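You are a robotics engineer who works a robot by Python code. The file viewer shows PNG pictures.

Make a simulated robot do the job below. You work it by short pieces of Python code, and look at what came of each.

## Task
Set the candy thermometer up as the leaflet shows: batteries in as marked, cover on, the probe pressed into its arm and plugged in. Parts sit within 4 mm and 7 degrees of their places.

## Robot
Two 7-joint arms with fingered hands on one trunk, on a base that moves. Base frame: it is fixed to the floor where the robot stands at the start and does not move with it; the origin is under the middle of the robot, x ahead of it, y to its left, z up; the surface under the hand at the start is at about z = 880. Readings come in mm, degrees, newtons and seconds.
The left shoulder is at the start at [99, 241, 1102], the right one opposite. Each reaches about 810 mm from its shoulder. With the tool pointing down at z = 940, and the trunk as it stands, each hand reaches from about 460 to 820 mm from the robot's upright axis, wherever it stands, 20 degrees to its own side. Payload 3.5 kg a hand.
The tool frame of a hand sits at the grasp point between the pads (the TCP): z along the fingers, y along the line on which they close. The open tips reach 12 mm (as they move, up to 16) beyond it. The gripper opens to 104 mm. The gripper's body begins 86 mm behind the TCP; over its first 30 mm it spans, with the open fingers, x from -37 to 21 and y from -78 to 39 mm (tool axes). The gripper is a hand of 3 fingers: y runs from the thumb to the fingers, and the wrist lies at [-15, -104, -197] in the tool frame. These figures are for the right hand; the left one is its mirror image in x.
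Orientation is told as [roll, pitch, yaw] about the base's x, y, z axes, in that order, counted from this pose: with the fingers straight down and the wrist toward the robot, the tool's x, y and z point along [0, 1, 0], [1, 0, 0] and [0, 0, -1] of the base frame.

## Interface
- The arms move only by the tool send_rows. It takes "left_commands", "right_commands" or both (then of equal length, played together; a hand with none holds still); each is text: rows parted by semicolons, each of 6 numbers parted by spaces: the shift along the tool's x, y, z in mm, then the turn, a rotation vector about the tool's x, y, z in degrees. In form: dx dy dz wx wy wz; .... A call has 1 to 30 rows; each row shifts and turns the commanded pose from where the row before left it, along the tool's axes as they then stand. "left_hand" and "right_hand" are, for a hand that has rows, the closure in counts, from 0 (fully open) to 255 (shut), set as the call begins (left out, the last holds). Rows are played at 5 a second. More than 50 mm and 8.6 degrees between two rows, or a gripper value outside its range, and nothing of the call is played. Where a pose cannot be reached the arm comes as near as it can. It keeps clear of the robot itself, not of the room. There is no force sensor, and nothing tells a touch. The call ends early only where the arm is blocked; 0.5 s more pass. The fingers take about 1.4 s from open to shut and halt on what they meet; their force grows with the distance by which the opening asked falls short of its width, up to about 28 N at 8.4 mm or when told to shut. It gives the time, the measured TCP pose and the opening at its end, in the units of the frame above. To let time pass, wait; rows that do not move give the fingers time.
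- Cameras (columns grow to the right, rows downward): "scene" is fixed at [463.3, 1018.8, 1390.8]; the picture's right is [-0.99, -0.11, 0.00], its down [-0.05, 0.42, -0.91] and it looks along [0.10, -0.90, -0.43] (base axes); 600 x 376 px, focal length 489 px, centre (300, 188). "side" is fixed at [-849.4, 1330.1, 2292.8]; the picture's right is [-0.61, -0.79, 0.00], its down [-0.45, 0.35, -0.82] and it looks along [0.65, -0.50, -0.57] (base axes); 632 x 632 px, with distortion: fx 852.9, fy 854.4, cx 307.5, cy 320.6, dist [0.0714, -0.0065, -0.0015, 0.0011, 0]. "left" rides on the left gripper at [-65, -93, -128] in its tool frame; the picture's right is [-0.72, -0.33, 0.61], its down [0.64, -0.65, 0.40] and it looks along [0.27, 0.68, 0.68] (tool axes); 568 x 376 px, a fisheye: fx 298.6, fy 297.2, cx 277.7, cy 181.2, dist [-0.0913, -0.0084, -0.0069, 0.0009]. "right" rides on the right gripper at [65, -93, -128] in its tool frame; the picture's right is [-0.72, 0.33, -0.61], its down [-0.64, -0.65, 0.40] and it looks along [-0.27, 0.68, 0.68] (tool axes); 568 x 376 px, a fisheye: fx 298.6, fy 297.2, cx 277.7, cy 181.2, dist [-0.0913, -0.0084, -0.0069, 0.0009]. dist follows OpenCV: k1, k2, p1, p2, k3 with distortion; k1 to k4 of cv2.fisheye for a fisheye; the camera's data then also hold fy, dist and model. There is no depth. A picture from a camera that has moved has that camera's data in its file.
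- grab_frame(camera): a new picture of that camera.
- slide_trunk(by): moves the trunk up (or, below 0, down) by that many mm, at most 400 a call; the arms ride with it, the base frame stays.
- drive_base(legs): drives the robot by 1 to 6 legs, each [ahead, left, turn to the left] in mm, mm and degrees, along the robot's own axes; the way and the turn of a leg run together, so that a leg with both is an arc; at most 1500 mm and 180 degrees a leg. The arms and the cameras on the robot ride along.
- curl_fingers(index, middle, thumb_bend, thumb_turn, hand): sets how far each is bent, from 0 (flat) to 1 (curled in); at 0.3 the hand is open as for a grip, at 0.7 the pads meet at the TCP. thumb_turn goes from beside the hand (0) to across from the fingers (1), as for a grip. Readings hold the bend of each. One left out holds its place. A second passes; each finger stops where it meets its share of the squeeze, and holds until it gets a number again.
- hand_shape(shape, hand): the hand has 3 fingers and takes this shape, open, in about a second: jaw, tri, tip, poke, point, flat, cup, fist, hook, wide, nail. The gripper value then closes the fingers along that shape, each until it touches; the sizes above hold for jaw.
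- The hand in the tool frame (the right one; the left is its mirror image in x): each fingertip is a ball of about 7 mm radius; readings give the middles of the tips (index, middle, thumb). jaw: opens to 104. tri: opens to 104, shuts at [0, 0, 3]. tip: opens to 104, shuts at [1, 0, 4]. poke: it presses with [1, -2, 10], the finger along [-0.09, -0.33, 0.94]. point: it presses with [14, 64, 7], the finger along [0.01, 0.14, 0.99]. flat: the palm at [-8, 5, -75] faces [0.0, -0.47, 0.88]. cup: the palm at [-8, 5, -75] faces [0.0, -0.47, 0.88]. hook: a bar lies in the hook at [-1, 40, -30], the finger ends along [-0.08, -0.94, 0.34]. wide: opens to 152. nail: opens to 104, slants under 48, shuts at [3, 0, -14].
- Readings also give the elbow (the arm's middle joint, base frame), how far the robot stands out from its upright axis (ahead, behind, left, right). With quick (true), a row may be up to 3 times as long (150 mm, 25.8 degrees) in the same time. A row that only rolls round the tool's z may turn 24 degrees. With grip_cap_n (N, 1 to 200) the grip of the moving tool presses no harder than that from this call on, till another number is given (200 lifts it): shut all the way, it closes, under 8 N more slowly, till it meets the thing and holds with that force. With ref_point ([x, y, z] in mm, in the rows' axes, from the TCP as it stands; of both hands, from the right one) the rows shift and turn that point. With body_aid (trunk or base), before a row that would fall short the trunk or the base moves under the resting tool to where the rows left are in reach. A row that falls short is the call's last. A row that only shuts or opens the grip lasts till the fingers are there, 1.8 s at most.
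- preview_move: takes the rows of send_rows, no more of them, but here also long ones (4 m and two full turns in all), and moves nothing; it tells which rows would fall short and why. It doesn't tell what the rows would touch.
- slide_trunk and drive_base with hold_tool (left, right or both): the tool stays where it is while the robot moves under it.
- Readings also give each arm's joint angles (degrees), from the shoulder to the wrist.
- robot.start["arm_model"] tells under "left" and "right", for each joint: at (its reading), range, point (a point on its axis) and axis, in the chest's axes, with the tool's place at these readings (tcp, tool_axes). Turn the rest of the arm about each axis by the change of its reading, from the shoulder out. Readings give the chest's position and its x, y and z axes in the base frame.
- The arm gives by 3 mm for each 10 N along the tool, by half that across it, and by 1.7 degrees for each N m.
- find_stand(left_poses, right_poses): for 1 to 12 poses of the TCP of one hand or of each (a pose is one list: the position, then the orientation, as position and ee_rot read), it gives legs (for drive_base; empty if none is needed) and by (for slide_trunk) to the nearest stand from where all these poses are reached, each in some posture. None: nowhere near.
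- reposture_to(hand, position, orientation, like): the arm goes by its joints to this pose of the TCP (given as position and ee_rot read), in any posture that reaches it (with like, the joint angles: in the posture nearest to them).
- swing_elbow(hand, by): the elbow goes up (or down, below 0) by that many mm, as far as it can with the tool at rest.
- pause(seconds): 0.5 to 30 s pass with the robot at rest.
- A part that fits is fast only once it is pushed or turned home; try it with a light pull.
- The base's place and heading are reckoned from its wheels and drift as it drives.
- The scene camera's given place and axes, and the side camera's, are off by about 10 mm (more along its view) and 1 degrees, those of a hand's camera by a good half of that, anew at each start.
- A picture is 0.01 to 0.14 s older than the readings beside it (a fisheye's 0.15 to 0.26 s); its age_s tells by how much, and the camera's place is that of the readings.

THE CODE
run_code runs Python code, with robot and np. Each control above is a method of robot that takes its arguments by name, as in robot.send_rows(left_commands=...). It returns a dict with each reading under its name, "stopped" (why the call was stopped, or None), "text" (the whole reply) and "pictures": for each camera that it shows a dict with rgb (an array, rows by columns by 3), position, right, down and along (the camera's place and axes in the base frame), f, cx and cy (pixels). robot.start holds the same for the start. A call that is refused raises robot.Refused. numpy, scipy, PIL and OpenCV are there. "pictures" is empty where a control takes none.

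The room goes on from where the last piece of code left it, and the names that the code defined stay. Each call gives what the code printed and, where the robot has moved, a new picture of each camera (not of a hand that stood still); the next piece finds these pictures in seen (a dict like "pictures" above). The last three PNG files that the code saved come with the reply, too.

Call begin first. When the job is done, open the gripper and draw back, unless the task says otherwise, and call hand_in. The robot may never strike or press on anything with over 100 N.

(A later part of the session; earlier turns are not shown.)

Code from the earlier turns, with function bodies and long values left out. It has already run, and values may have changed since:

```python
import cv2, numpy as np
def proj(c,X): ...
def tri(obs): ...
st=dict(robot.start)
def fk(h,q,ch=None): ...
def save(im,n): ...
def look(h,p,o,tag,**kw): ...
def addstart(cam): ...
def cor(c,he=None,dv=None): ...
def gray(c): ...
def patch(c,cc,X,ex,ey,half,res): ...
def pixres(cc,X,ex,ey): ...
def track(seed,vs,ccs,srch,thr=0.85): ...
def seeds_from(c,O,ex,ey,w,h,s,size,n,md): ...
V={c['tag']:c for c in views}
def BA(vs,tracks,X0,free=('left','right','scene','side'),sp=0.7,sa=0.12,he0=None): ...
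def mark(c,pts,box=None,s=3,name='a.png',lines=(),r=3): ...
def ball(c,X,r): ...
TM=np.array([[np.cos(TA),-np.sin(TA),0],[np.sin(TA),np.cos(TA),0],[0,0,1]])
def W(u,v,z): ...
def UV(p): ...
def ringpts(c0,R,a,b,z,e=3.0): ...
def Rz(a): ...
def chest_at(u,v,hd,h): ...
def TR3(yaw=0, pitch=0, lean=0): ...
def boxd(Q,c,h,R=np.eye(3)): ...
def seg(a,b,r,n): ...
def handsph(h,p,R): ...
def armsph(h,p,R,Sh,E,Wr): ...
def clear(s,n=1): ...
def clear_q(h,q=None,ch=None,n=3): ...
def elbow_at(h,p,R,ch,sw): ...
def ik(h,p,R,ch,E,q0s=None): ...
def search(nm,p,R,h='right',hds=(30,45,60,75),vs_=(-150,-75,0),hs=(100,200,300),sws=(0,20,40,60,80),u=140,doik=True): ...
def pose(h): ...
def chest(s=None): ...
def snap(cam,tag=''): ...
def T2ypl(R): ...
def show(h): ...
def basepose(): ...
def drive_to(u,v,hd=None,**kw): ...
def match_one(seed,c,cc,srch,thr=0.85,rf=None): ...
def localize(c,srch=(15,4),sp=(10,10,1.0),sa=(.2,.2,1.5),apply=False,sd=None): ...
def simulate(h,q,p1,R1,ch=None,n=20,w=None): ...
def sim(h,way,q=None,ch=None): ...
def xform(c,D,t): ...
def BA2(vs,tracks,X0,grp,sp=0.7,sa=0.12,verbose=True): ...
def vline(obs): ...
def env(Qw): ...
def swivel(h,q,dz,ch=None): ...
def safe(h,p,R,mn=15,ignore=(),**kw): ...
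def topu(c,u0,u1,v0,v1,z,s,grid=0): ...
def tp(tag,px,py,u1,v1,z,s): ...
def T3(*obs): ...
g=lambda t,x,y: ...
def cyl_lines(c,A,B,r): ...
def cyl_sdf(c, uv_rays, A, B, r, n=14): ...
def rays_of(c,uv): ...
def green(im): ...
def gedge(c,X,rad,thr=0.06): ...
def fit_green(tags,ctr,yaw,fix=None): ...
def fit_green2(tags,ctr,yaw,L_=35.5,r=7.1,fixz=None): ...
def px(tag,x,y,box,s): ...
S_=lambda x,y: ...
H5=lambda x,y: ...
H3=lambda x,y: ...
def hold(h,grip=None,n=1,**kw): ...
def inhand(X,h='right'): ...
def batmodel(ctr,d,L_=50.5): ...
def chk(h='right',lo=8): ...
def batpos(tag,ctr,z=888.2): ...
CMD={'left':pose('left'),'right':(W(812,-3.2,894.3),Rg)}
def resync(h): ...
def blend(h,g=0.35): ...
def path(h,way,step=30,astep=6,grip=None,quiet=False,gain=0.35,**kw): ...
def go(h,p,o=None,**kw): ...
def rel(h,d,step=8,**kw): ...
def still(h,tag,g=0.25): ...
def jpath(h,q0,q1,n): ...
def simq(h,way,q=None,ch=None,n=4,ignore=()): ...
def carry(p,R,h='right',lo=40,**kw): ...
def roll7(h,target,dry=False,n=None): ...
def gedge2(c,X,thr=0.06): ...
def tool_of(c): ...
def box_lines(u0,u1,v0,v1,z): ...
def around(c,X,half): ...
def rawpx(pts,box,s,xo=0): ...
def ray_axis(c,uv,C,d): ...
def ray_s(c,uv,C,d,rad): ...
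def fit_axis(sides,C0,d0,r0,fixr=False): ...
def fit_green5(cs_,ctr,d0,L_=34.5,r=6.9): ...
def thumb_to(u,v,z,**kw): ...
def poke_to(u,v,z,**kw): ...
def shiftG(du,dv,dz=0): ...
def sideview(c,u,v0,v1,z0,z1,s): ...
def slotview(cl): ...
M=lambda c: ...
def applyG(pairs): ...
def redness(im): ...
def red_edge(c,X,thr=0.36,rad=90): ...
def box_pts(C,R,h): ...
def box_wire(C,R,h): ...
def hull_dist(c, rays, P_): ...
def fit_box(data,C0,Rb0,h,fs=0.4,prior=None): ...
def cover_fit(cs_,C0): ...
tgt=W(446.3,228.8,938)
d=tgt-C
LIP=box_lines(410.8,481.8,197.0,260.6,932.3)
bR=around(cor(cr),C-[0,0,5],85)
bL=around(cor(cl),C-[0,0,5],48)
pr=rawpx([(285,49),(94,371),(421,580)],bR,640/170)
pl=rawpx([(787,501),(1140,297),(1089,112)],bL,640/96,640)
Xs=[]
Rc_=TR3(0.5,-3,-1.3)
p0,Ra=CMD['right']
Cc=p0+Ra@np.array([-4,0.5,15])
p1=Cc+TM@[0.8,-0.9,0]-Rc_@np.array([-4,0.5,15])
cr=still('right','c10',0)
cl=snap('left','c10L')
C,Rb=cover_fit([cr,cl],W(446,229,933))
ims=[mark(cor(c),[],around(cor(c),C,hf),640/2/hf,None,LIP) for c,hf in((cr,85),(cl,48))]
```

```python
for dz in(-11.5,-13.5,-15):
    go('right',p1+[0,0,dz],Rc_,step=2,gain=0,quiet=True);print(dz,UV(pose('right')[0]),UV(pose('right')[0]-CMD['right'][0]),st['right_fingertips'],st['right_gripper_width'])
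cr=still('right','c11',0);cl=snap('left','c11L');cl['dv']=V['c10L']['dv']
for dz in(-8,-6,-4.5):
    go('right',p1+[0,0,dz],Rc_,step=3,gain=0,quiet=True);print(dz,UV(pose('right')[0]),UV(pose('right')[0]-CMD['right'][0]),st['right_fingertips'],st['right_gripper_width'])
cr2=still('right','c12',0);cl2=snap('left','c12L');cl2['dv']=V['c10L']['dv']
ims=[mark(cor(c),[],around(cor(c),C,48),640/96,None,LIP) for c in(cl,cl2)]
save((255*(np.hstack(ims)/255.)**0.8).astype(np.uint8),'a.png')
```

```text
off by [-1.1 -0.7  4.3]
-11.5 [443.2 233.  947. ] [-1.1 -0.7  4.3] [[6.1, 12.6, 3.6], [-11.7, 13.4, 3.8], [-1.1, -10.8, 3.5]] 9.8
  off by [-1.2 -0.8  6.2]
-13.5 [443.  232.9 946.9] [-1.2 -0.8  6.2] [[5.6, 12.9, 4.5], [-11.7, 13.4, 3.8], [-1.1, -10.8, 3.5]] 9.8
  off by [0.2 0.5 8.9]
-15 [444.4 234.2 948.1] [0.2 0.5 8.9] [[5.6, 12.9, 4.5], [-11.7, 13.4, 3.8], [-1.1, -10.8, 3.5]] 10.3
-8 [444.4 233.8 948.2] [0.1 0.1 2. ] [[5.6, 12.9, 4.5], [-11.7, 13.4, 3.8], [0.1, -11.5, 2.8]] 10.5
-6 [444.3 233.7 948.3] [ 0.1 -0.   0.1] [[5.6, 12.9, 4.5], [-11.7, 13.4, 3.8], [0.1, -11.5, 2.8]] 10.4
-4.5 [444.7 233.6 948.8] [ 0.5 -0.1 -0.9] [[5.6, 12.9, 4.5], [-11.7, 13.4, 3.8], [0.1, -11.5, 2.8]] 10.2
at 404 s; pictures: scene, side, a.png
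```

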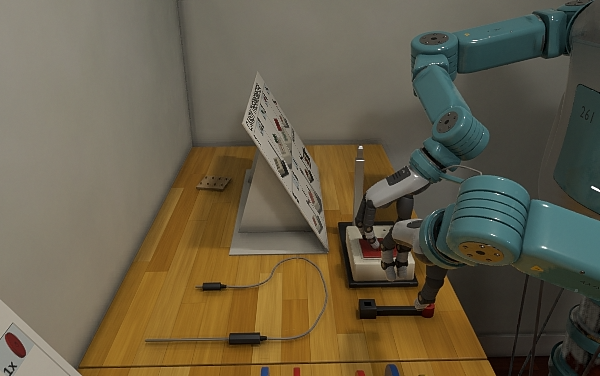

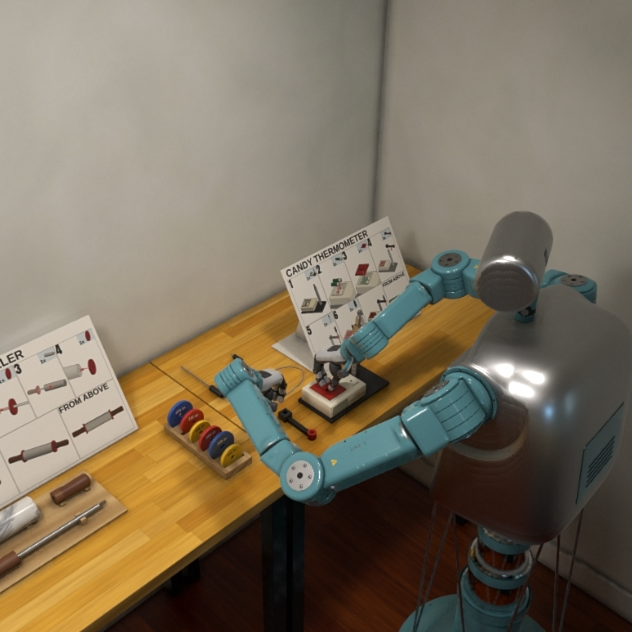

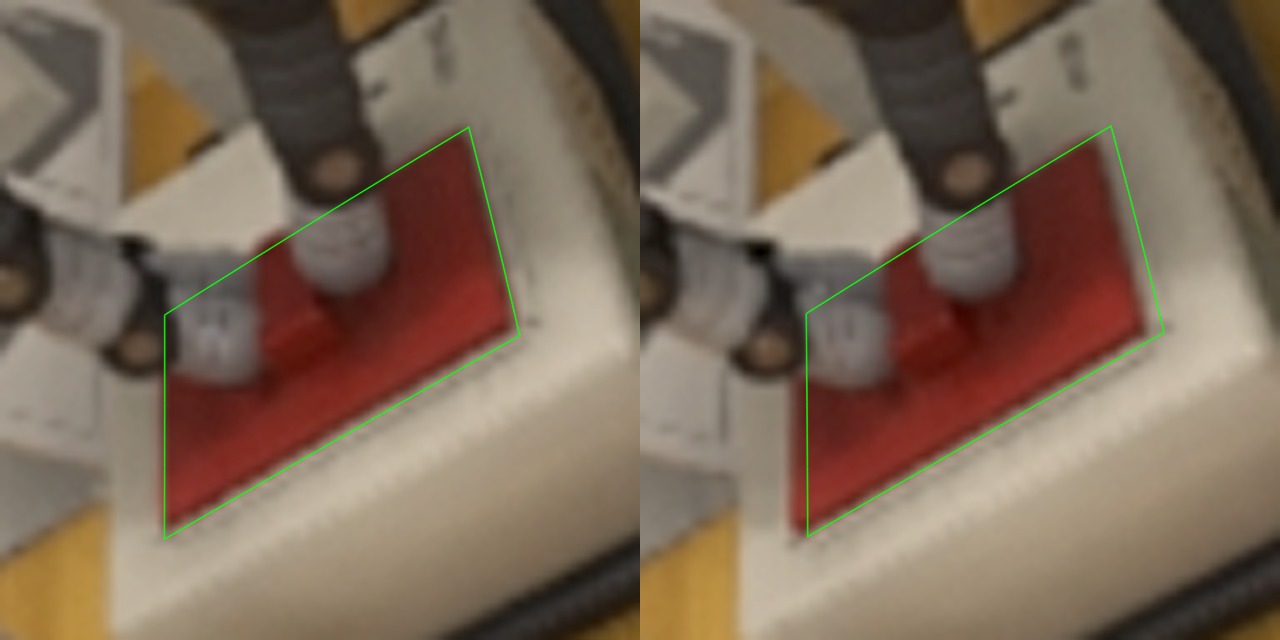

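```python
go('right',p1+[0,0,-3],Rc_,step=3,gain=0,quiet=True);print(UV(pose('right')[0]),UV(pose('right')[0]-CMD['right'][0]),st['right_fingertips'],st['right_gripper_width'])
still('right','c13',0);cl3=snap('left','c13L')
bx=around(cor(cl),C,48)
ims=[mark(cor(c),[],bx,450/96,None) for c in(cl,cl2,cl3)]
save((255*(np.hstack(ims)/255.)**0.8).astype(np.uint8),'a.png')
for c in(cl,cl2,cl3):
    m=redness(c['rgb'][bx[1]:bx[3],bx[0]:bx[2]])>0.36;print(np.argwhere(m).mean(0).round(2).tolist(),m.sum())
```

```text
[444.9 233.7 949.3] [ 0.6  0.  -1.9] [[5.6, 12.9, 4.5], [-11.7, 13.4, 3.8], [-1.3, -11.7, 3.3]] 9.6
[50.42, 51.0] 1153
[49.38, 51.59] 1171
[49.11, 51.63] 1188
at 405 s; pictures: scene, side, a.png
```

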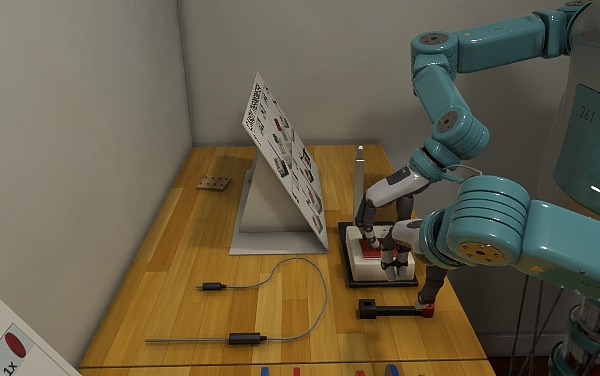

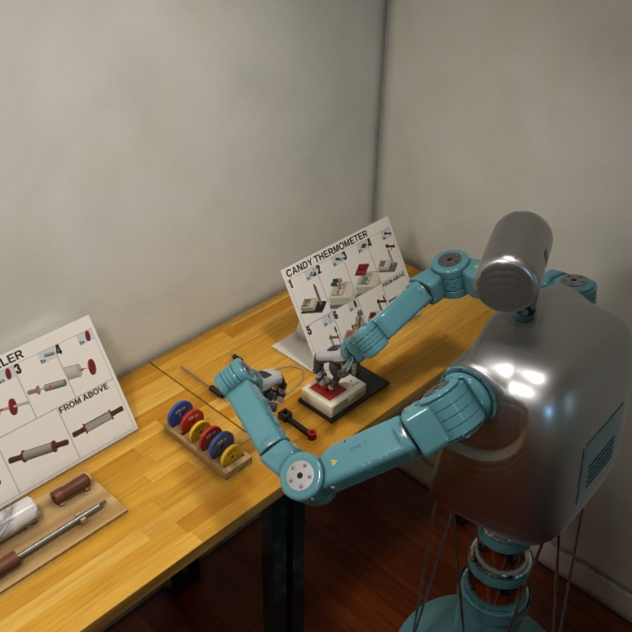

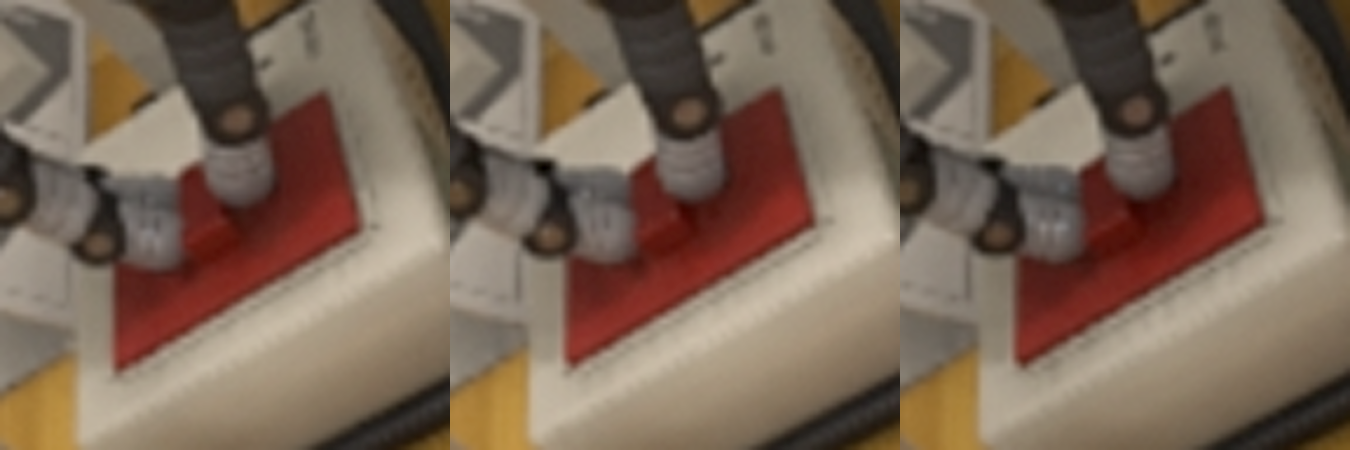

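```python
go('right',p1+[0,0,-7],Rc_,step=3,gain=0,quiet=True)
hold('right',170,grip_cap_n=200)
rel('right',[0,0,50],step=10)
cr=still('right','c14');localize(cr,srch=(4,3),sp=(1.5,1.5,1.5),sa=(.2,.2,.2))
safe('right',W(380,190,1080),TR3(0,0),step=20)
safe('right',W(385,40,1100),TR3(15,-20),step=20);still('right','pt1')
safe('left',W(440,350,960),TR3(-80,0),step=15);still('left','a1')
safe('left',W(470,400,960),TR3(-10,5),step=15);still('left','a2')
for t in('pt1','a1','a2'):localize(V[t],srch=(4,3),sp=(1.5,1.5,1.5),sa=(.2,.2,.2))
save(topu(cor(cr),400,492,185,272,933.8,7,10),'a.png')
save(np.hstack([(255*(topu(cor(V[t]),360,500,305,365,900,6,10)/255.)**0.6).astype(np.uint8) for t in('a1','a2','c9')]),'b.png')
```

```text
right w 39.6 [[5.4, 23.7, 4.2], [-11.1, 23.3, 4.2], [0.5, -30.6, 3.7]]
right uvz [444.7 233.6 996.7] ypl [ 0.6 -3.2 -1.3] w 36.1 J [  91.    6.  -99.   93. -135.   86.  -83.] elb [ 317.  -50. 1232.] [(92, 'body', 'fing'), (101, 'post', 'palm'), (124, 'leaf', 'fing')]
loc n 16 med 0.35 duvz [ 1.85 -0.34 -0.54] rot [0.05 0.22 0.22]
right uvz [ 378.7  188.7 1080. ] ypl [-0.1 -0.1 -0.2] w 36.1 J [  97.   16.  -90.  114. -124.   98.  -79.] elb [ 312. -103. 1275.] [(89, 'post', 'fing'), (176, 'body', 'fing'), (203, 'leaf', 'fing')]
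Traceback (most recent call last):
  File "code100", line 7, in <module>
    safe('right',W(385,40,1100),TR3(15,-20),step=20);still('right','pt1')
    ~~~~^^^^^^^^^^^^^^^^^^^^^^^^^^^^^^^^^^^^^^^^^^^^
  File "code26", line 5, in safe
    if cl[0]<mn or er>kw.pop('maxerr',3): raise RuntimeError('unsafe %s err %.1f q %s'%(cl,er,o[-1][0]))
                                          ^^^^^^^^^^^^^^^^^^^^^^^^^^^^^^^^^^^^^^^^^^^^^^^^^^^^^^^^^^^^^^
RuntimeError: unsafe (67, 'post', 'fing') err 17.3 q [  97.5   57.4  -97.1  144.  -150.3   78.7  -92.7]
at 411 s; pictures: scene, right, side
```

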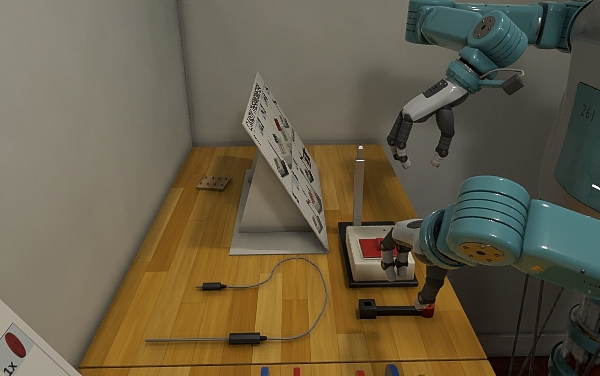

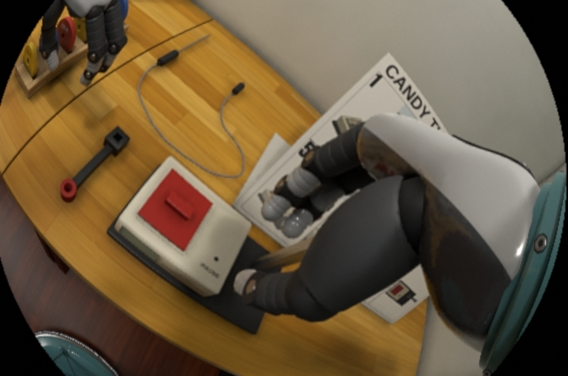

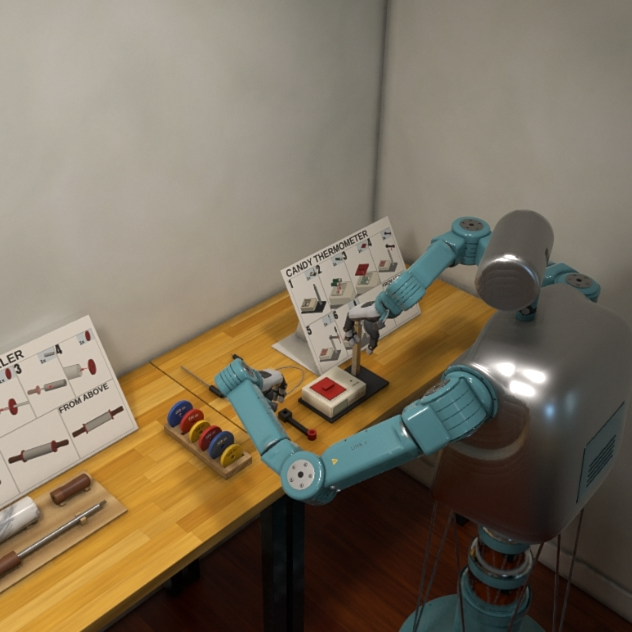

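```python
safe('right',W(430,150,1150),TR3(10,0),step=20)
safe('right',W(480,20,1150),TR3(20,0),step=20);still('right','pt0')
safe('right',W(480,-20,1060),TR3(30,-10),step=20);still('right','pt1')
safe('left',W(440,350,960),TR3(-80,0),step=15);still('left','a1')
safe('left',W(470,400,960),TR3(-10,5),step=15);still('left','a2')
for t in('pt0','pt1','a1','a2'):localize(V[t],srch=(4,3),sp=(1.5,1.5,1.5),sa=(.2,.2,.2))
save(topu(cor(cr),400,492,185,272,933.8,7,10),'a.png')
save(np.hstack([(255*(topu(cor(V[t]),360,500,305,365,900,6,10)/255.)**0.6).astype(np.uint8) for t in('a1','a2','c9')]),'b.png')
PT=W(472,99,1065)
save(np.hstack([mark(cor(V[t]),[],around(cor(V[t]),PT,32),7,None) for t in('pt0','pt1','j2')]),'c.png')
```

```text
right uvz [ 430.2  150.9 1149.6] ypl [10.  0.  0.] w 36.1 J [ 103.   26.  -83.  110. -116.   90. -102.] elb [ 301. -156. 1305.] [(110, 'post', 'fing'), (192, 'leaf', 'fing'), (196, 'wedge', 'fing')]
right uvz [ 478.9   19.4 1149.9] ypl [20.  -0.1  0. ] w 36.1 J [  99.   50.  -80.  109. -109.   75. -134.] elb [ 248. -268. 1292.] [(121, 'post', 'fing'), (122, 'rwall', 'elbow'), (150, 'leaf', 'fing')]
right uvz [ 481.   -18.2 1058. ] ypl [ 30.  -10.1   0.1] w 36.1 J [  84.   64.  -83.  116. -122.   49. -143.] elb [ 193. -317. 1239.] [(70, 'rwall', 'elbow'), (90, 'post', 'fing'), (117, 'leaf', 'fing')]
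left uvz [438.7 351.6 960. ] ypl [-79.8   0.4   0.1] w 43.5 J [ 54.  29. -42.  80.  79. -83. -52.] elb [ 178.  555. 1103.] [(70, 'body', 'fing'), (106, 'table', 'fing'), (180, 'leaf', 'fing')]
left uvz [470.4 401.4 958.3] ypl [-10.2   5.   -0.1] w 43.5 J [ 48.  32. -40.  96.  39. -81.  23.] elb [ 157.  567. 1084.] [(101, 'table', 'fing'), (125, 'body', 'fing'), (220, 'leaf', 'fing')]
loc n 33 med 0.16 duvz [0.83 1.27 1.02] rot [-0.01  0.06  0.  ]
loc n 24 med 0.11 duvz [ 1.46  1.79 -0.24] rot [-0.05  0.02 -0.03]
loc n 23 med 0.10 duvz [ 0.2  -0.37 -0.92] rot [-0.02 -0.   -0.06]
loc n 5 med 0.26 duvz [-0.67  0.38  1.56] rot [-0.06 -0.04 -0.01]
at 423 s; pictures: scene, right, left, side, a.png, b.png, c.png
```

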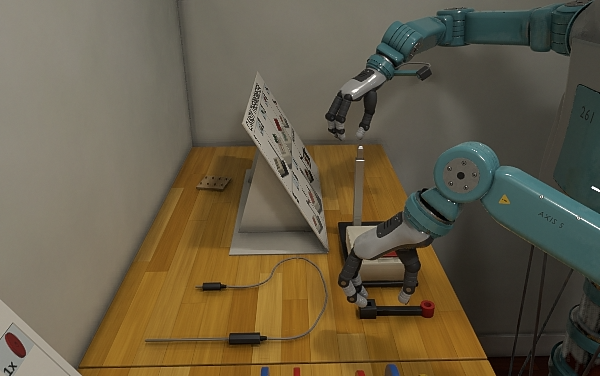

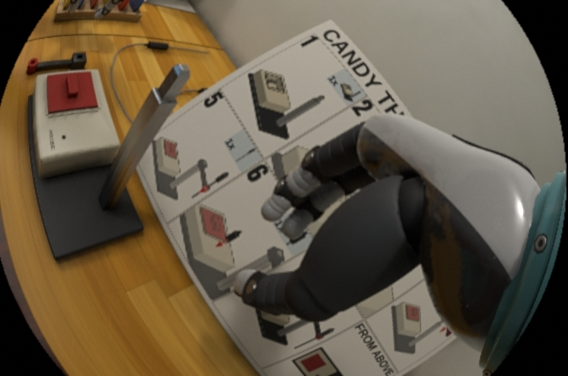

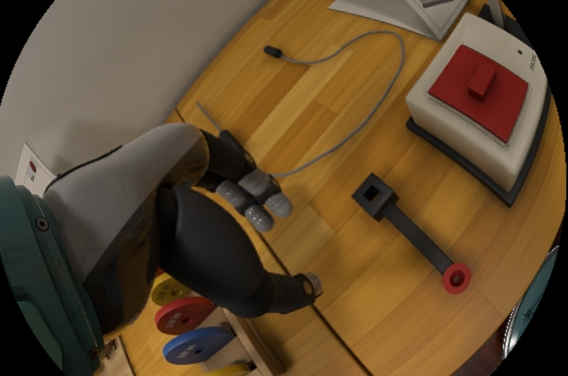

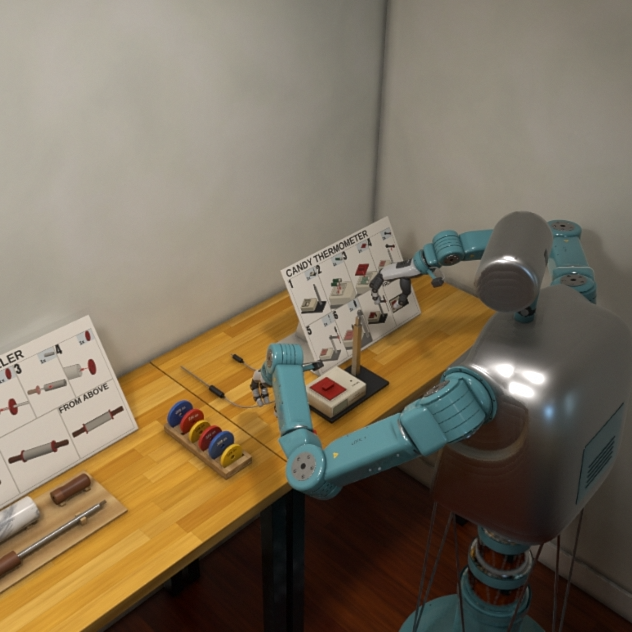

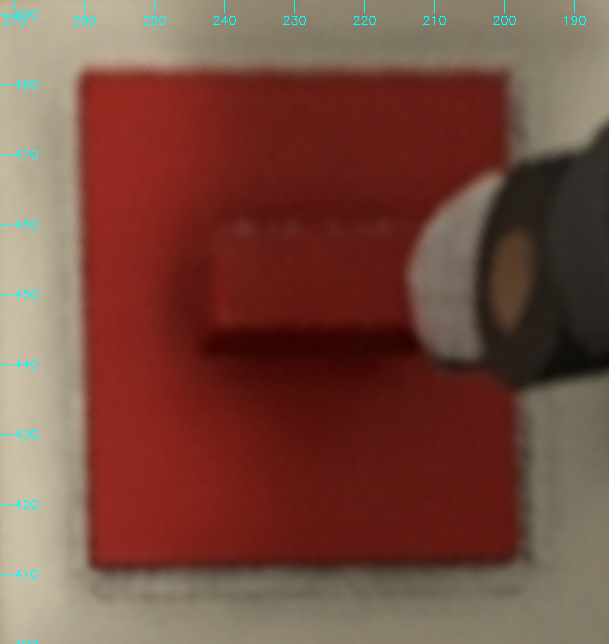

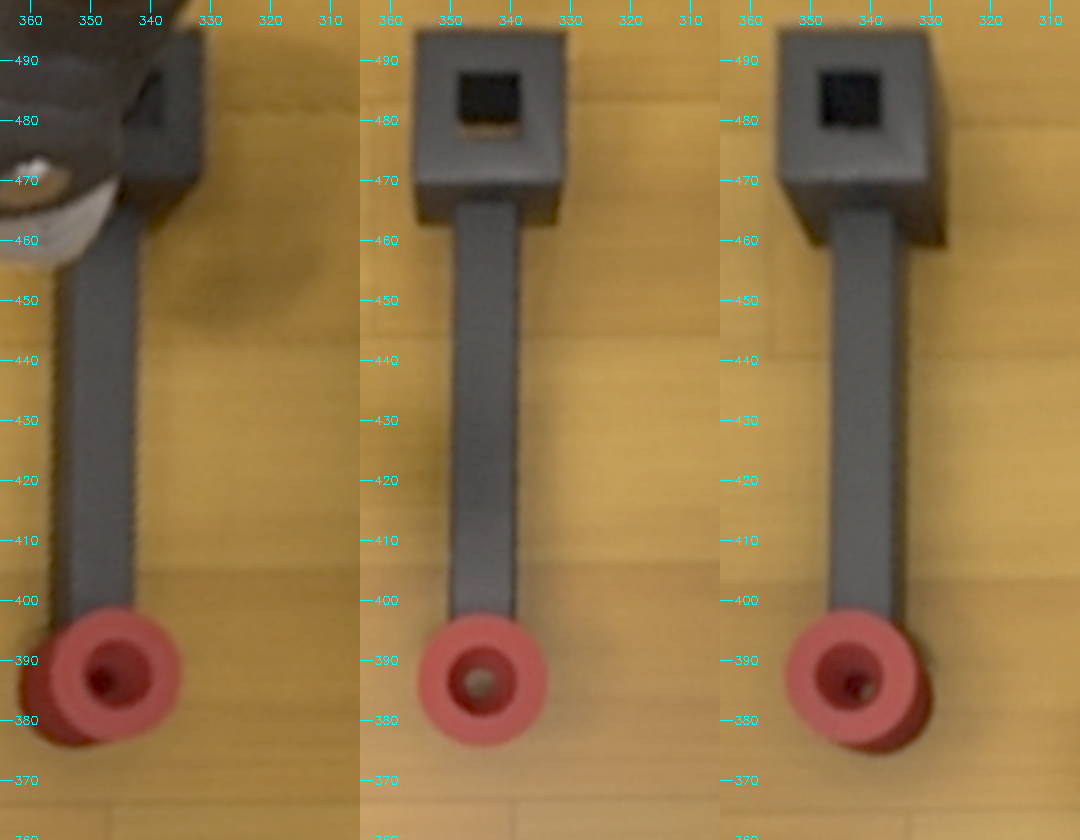

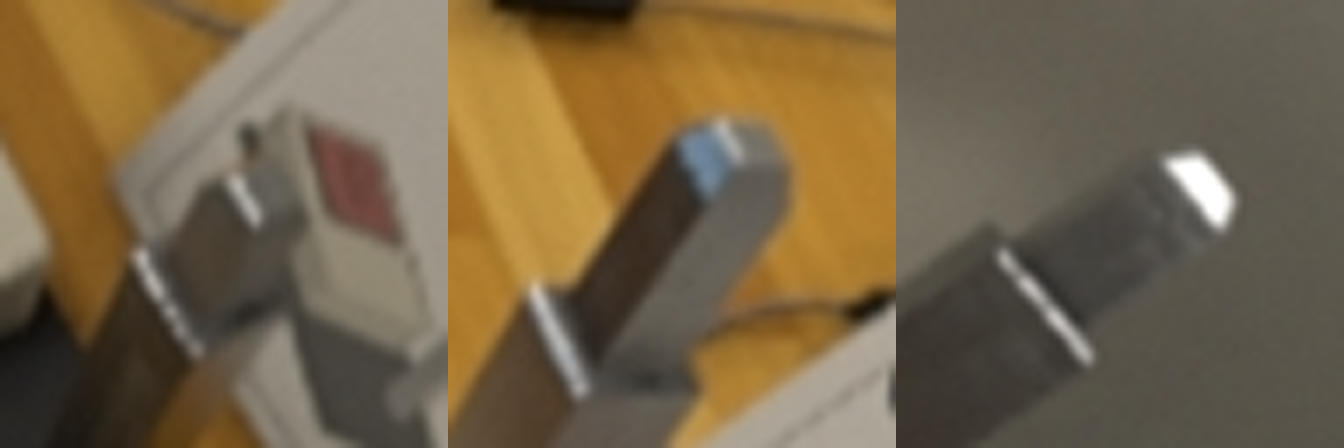

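```python
show('left'); show('right'); print(basepose())
a=snap('scene','s10'); b=snap('side','sd10'); c=snap('left','l10'); d=snap('right','r10')
from PIL import Image
Image.fromarray(V['s10']['rgb']).resize((1200,752),Image.LANCZOS).save('a.png')
Image.fromarray(V['l10']['rgb']).resize((1136,752),Image.LANCZOS).save('b.png')
Image.fromarray(V['r10']['rgb']).resize((1136,752),Image.LANCZOS).save('c.png')
```

```text
left uvz [470.4 401.4 958.3] ypl [-10.2   5.   -0.1] w 43.5 J [ 48.  32. -40.  96.  39. -81.  23.] elb [ 157.  567. 1084.] [(101, 'table', 'fing'), (125, 'body', 'fing'), (220, 'leaf', 'fing')]
right uvz [ 481.   -18.3 1058. ] ypl [ 29.9 -10.1   0. ] w 36.1 J [  84.   64.  -83.  116. -121.   49. -143.] elb [ 193. -319. 1237.] [(71, 'rwall', 'elbow'), (89, 'post', 'fing'), (117, 'leaf', 'fing')]
[-57.2 160.3   5. ]
at 423 s; pictures: a.png, b.png, c.png
```

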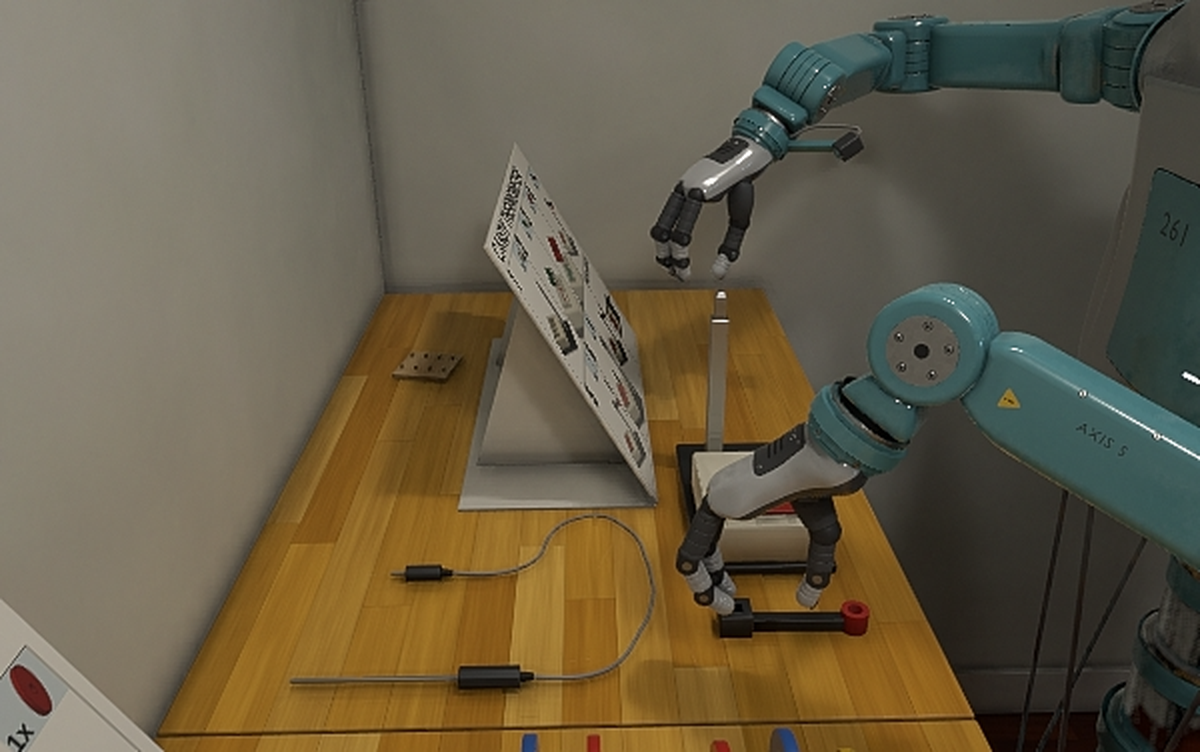

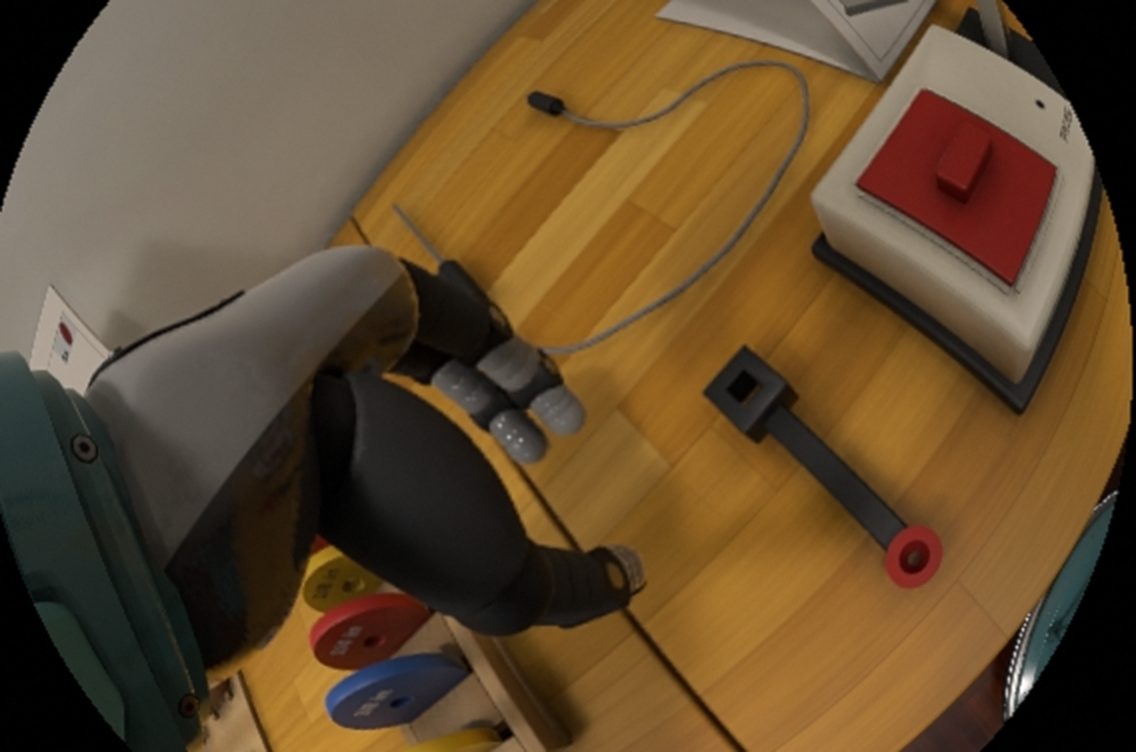

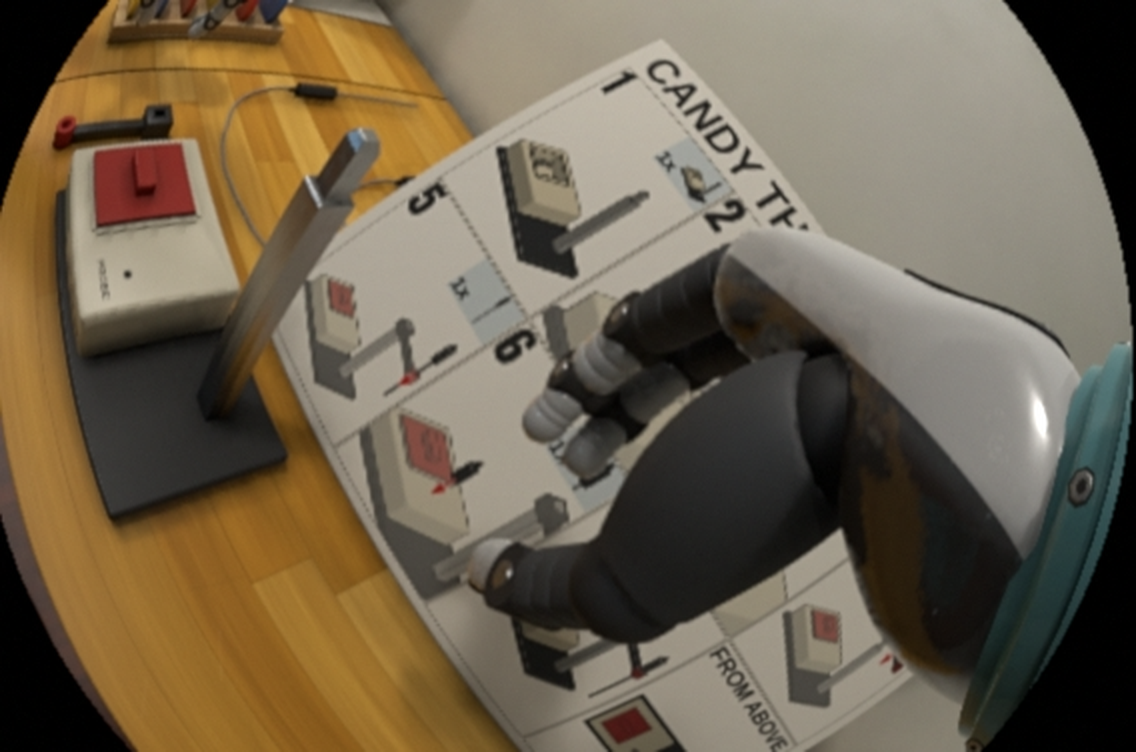

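```python
print(list(V.keys()))
for t in ['pt0','pt1','j2','r10','l10']:
    c=V[t]; print(t,[k for k in c.keys()], UV(cor(c)['position']).round(1))
import os; print(os.listdir('.'))
```

```text
['leaflet', 'leaflet2', 'body1', 'body2', 'body3', 'body4', 'body5', 'body6', 'probe1', 'start_left', 'start_right', 'start_scene', 'start_side', 'behind', '', 'loc1', 'r1', 'r2', 'r3', 'r4', 'r5', 't1', 't2', 't3', 't4', 't5', 's1', 't6', 's2', 't7', 't8', 't9', 's3', 't10', 's4', 'd1', 's6', 'd2', 'd3', 'd4', 'd5', 's7', 'd6', 'd7', 's8', 'd8', 'tip50', 's9', 'e1', 'e2', 's10', 'e3', 'e4', 'e5', 'i1', 'i2', 'i2L', 'i3', 'i3L', 'i3S', 'i4', 'i4L', 'i5', 'i5L', 'i6', 'i6L', 'i6S', 'n196', 'n198', 'n199.5', 'i7', 'i7L', 'i7S', 'i8', 'p1', 'p1L', 'p948', 'p945', 'p942', 'p939', 'p936', 'p933', 'p2', 'p2L', 'p2S', 'p930', 'p927', 'p3', 'p3L', 'f0', 'f1', 'f1S', 'f2', 'f2S', 'f3', 'f3S', 'f4', 'f5', 'f6', 'j0', 'j0L', 'j1', 'j1L', 'j1S', 'j2', 'j2L', 'j3', 'j3L', 'j4', 'j4L', 'j5', 'j5L', 'j5S', 'q938', 'q934', 'q931', 'q928', 'q926', 'q924', 'j6', 'j6L', 'j7L', 'k0', 'k0L', 'k1', 'k1L', 'c1', 'c2', 'c3', 'c4', 'c4S', 'c5', 'c6', 'c7', 'c7S', 'c8', 'c8L', 'c8S', 'c9', 'c9L', 'c10', 'c10L', 'c11', 'c11L', 'c12', 'c12L', 'c13', 'c13L', 'c14', 'pt0', 'pt1', 'a1', 'a2', 'sd10', 'l10', 'r10']
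pt0 ['position', 'right', 'down', 'along', 'f', 'cx', 'cy', 'fy', 'dist', 'model', 'age_s', 'rgb', 'cam', 'tag', 'tp', 'tR', 'g', 'dv'] [ 375.4   46.2 1277.1]
pt1 ['position', 'right', 'down', 'along', 'f', 'cx', 'cy', 'fy', 'dist', 'model', 'age_s', 'rgb', 'cam', 'tag', 'tp', 'tR', 'g', 'dv'] [ 354.7  -19.4 1168.2]
j2 ['position', 'right', 'down', 'along', 'f', 'cx', 'cy', 'fy', 'dist', 'model', 'age_s', 'rgb', 'cam', 'tag', 'tp', 'tR'] [ 520.9  320.5 1072.9]
r10 ['position', 'right', 'down', 'along', 'f', 'cx', 'cy', 'fy', 'dist', 'model', 'age_s', 'rgb', 'cam', 'tag', 'tp', 'tR'] [ 353.2  -21.3 1168.4]
l10 ['position', 'right', 'down', 'along', 'f', 'cx', 'cy', 'fy', 'dist', 'model', 'age_s', 'rgb', 'cam', 'tag', 'tp', 'tR'] [ 381.8  347.7 1103.7]
['now.json', '.link', '.new', 'a.png', '.mark', 'c.png', '.shown', 'printed.txt', 'pics', 'b.png']
at 423 s; pictures: none, as the robot has not moved
```

```python
Image.fromarray(V['leaflet']['rgb']).resize((1704,1128),Image.LANCZOS).save('a.png')
Image.fromarray(V['leaflet2']['rgb']).resize((1704,1128),Image.LANCZOS).save('b.png')
print(os.listdir('pics')[:20], len(os.listdir('pics')))
```

```text
['171_side.png', '222_right.json', '001_scene.png', '371_right.json', '308_scene.json', '544_left.json', '090_right.png', '014_left.png', '149_right.json', '007_left.json', '374_scene.json', '336_scene.png', '092_side.json', '497_side.png', '522_right.json', '366_scene.json', '403_right.json', '282_side.json', '233_left.json', '352_right.json'] 892
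at 423 s; pictures: a.png, b.png
```

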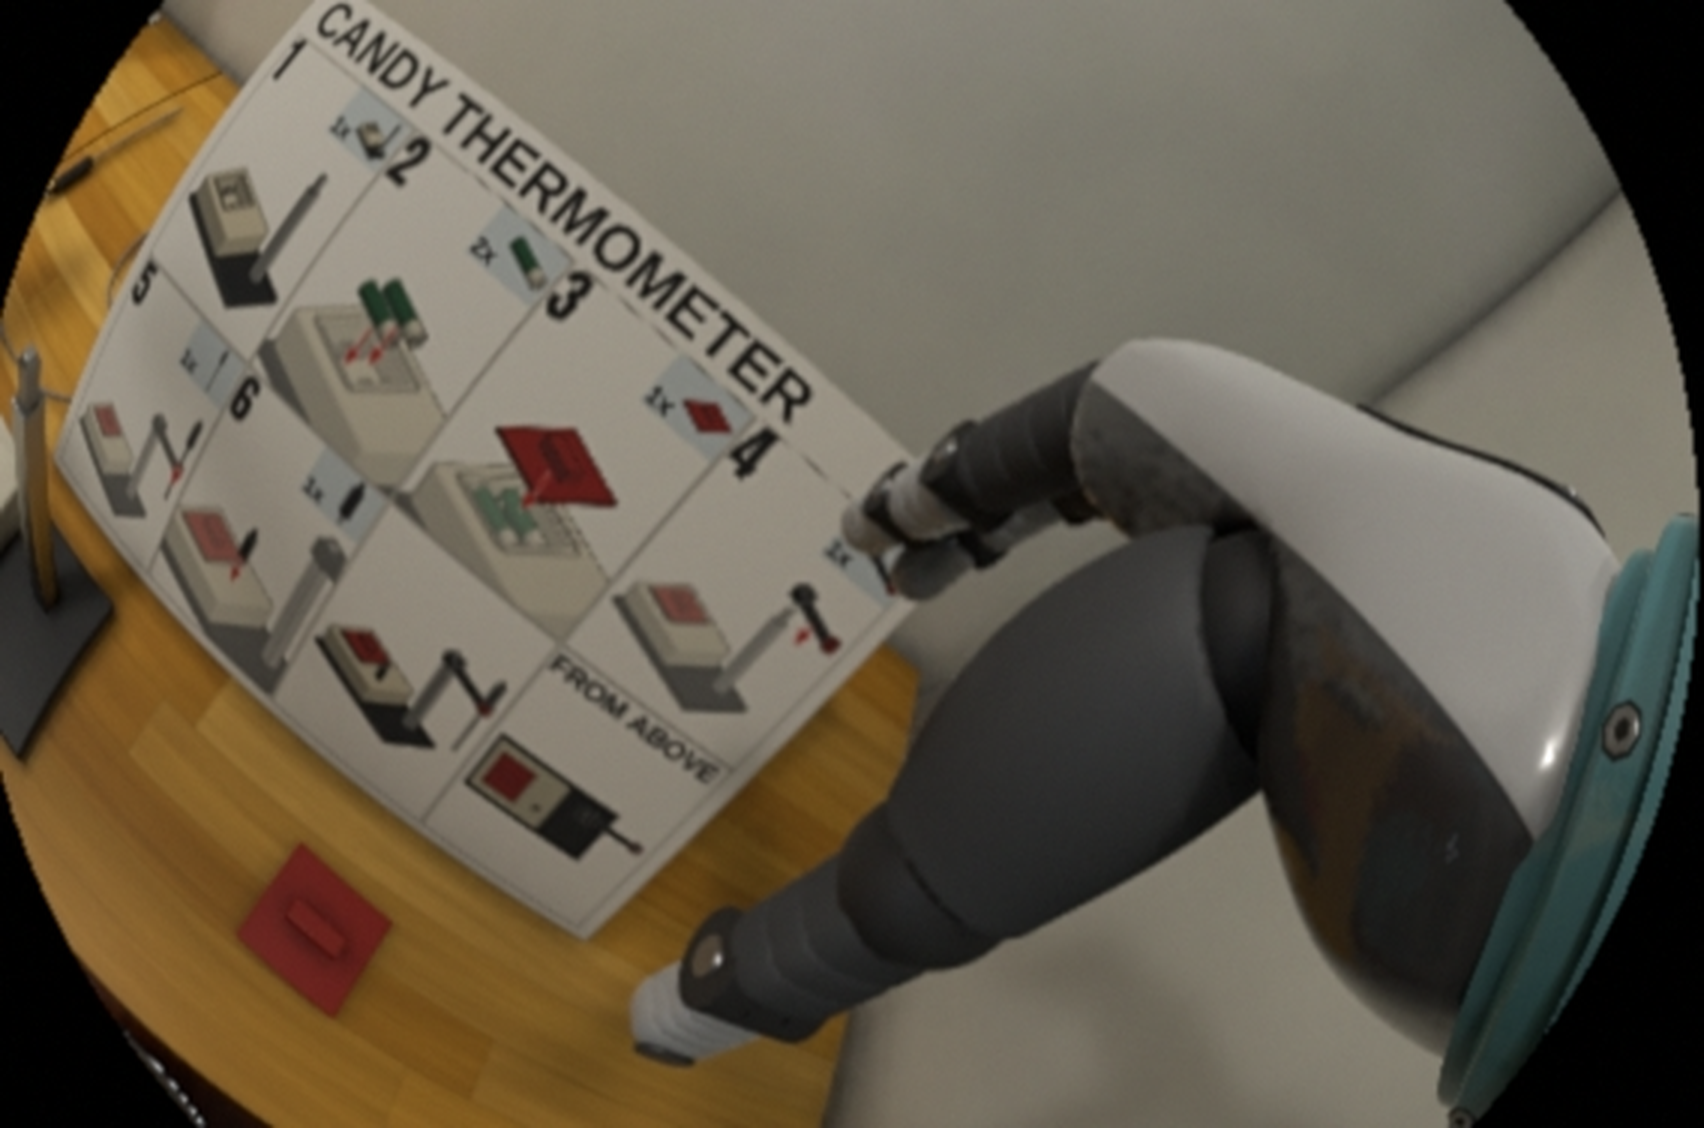

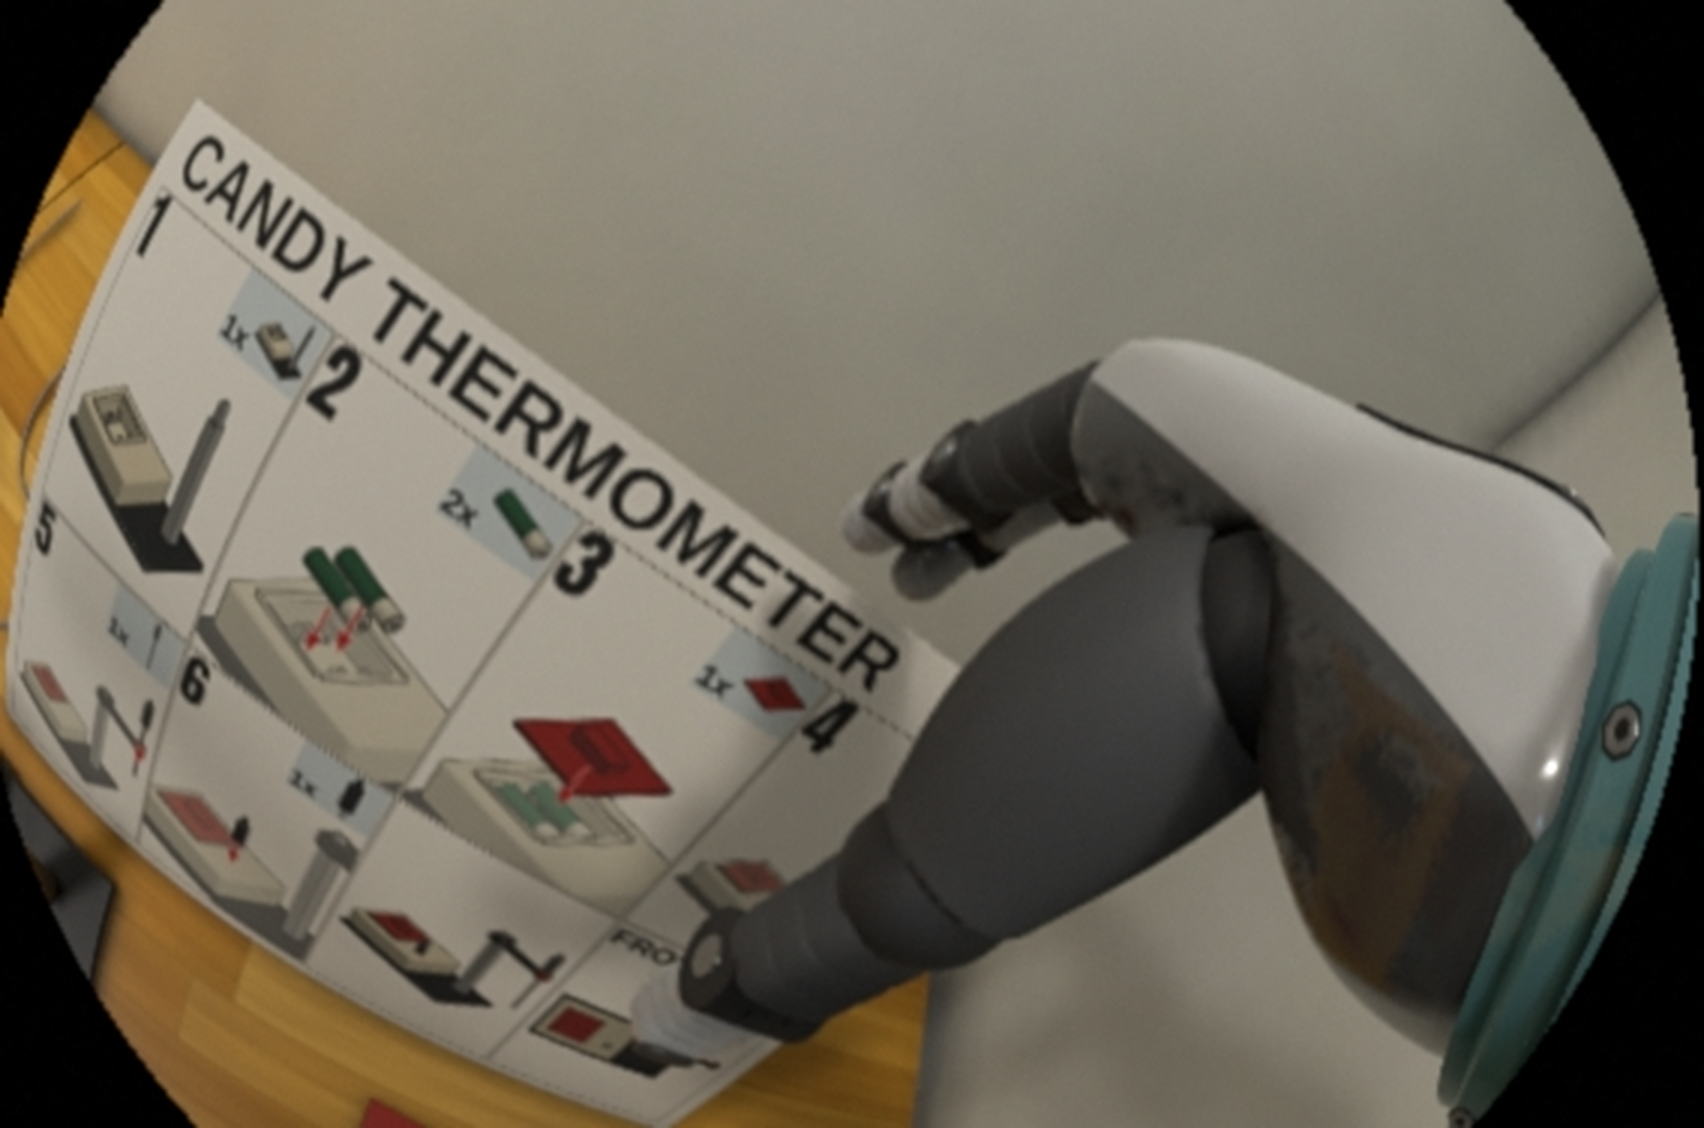

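```python
localize(V['r10'],srch=(6,3),sp=(2,2,1),sa=(.2,.2,.3))
cands=[]
Pp=W(472,99,1065)
for t,c in V.items():
    if c.get('cam') in('left','right') and 'tp' in c:
        cc=cor(c);d=Pp-cc['position']
        if d@cc['along']<0.5*np.linalg.norm(d):continue
        q=proj(cc,Pp)[0]
        if 20<q[0]<548 and 20<q[1]<356 and np.linalg.norm(d)<330: cands.append((t,round(np.linalg.norm(d)),UV(cc['position']).round(),q.round(),'dv' in c))
for x in cands:print(x)
ims=[]
for t in ['pt0','pt1','r10']:
    cc=cor(V[t]);bx=around(cc,Pp,32);print(t,bx)
    ims.append(mark(cc,[],bx,8,None))
save(np.hstack(ims),'a.png')
```

```text
loc n 24 med 0.11 duvz [ 1.48  1.89 -0.27] rot [-0.06  0.02 -0.04]
('body1', 233, array([ 432.,  250., 1238.]), array([501.,  49.]), True)
('body4', 244, array([ 338.,  286., 1146.]), array([238.,  46.]), True)
('body5', 270, array([ 434.,  337., 1186.]), array([206.,  45.]), True)
('start_left', 304, array([ 359.,  249., 1303.]), array([484., 103.]), True)
('start_right', 324, array([ 400.,  -29., 1353.]), array([ 26., 177.]), True)
('r2', 250, array([ 355.,  289., 1177.]), array([407., 294.]), True)
('r5', 291, array([ 264.,  266., 1181.]), array([360., 304.]), True)
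('p1', 193, array([ 318.,  215., 1082.]), array([500., 305.]), False)
('j0', 258, array([ 521.,  321., 1187.]), array([313., 109.]), True)
('j1', 221, array([ 521.,  314., 1081.]), array([412.,  41.]), True)
('j2', 227, array([ 521.,  321., 1073.]), array([417.,  35.]), False)
('j3', 223, array([ 520.,  317., 1072.]), array([417.,  35.]), False)
('j4', 229, array([ 521.,  316., 1118.]), array([376.,  66.]), True)
('j5', 243, array([ 492.,  341., 1070.]), array([424.,  75.]), True)
('j6', 203, array([ 515.,  282., 1141.]), array([416., 125.]), True)
('k0', 301, array([ 378.,  148., 1347.]), array([146., 238.]), True)
('k1', 277, array([ 274.,  120., 1258.]), array([147.,  82.]), True)
('c8', 229, array([ 352.,  292., 1092.]), array([490., 265.]), True)
('c9', 231, array([ 349.,  294., 1075.]), array([508., 257.]), True)
('c10', 232, array([ 350.,  296., 1069.]), array([512., 257.]), True)
('c11', 234, array([ 348.,  297., 1069.]), array([510., 256.]), False)
('c12', 234, array([ 348.,  297., 1068.]), array([510., 255.]), False)
('c13', 233, array([ 349.,  297., 1068.]), array([510., 256.]), False)
('c14', 239, array([ 350.,  297., 1119.]), array([459., 283.]), True)
('pt0', 239, array([ 375.,   46., 1277.]), array([140., 189.]), True)
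('pt1', 196, array([ 355.,  -19., 1168.]), array([174.,  80.]), True)
('r10', 196, array([ 355.,  -19., 1168.]), array([174.,  80.]), True)
pt0 (107, 157, 171, 221)
pt1 (141, 47, 205, 111)
r10 (141, 47, 205, 111)
at 423 s; pictures: a.png
```

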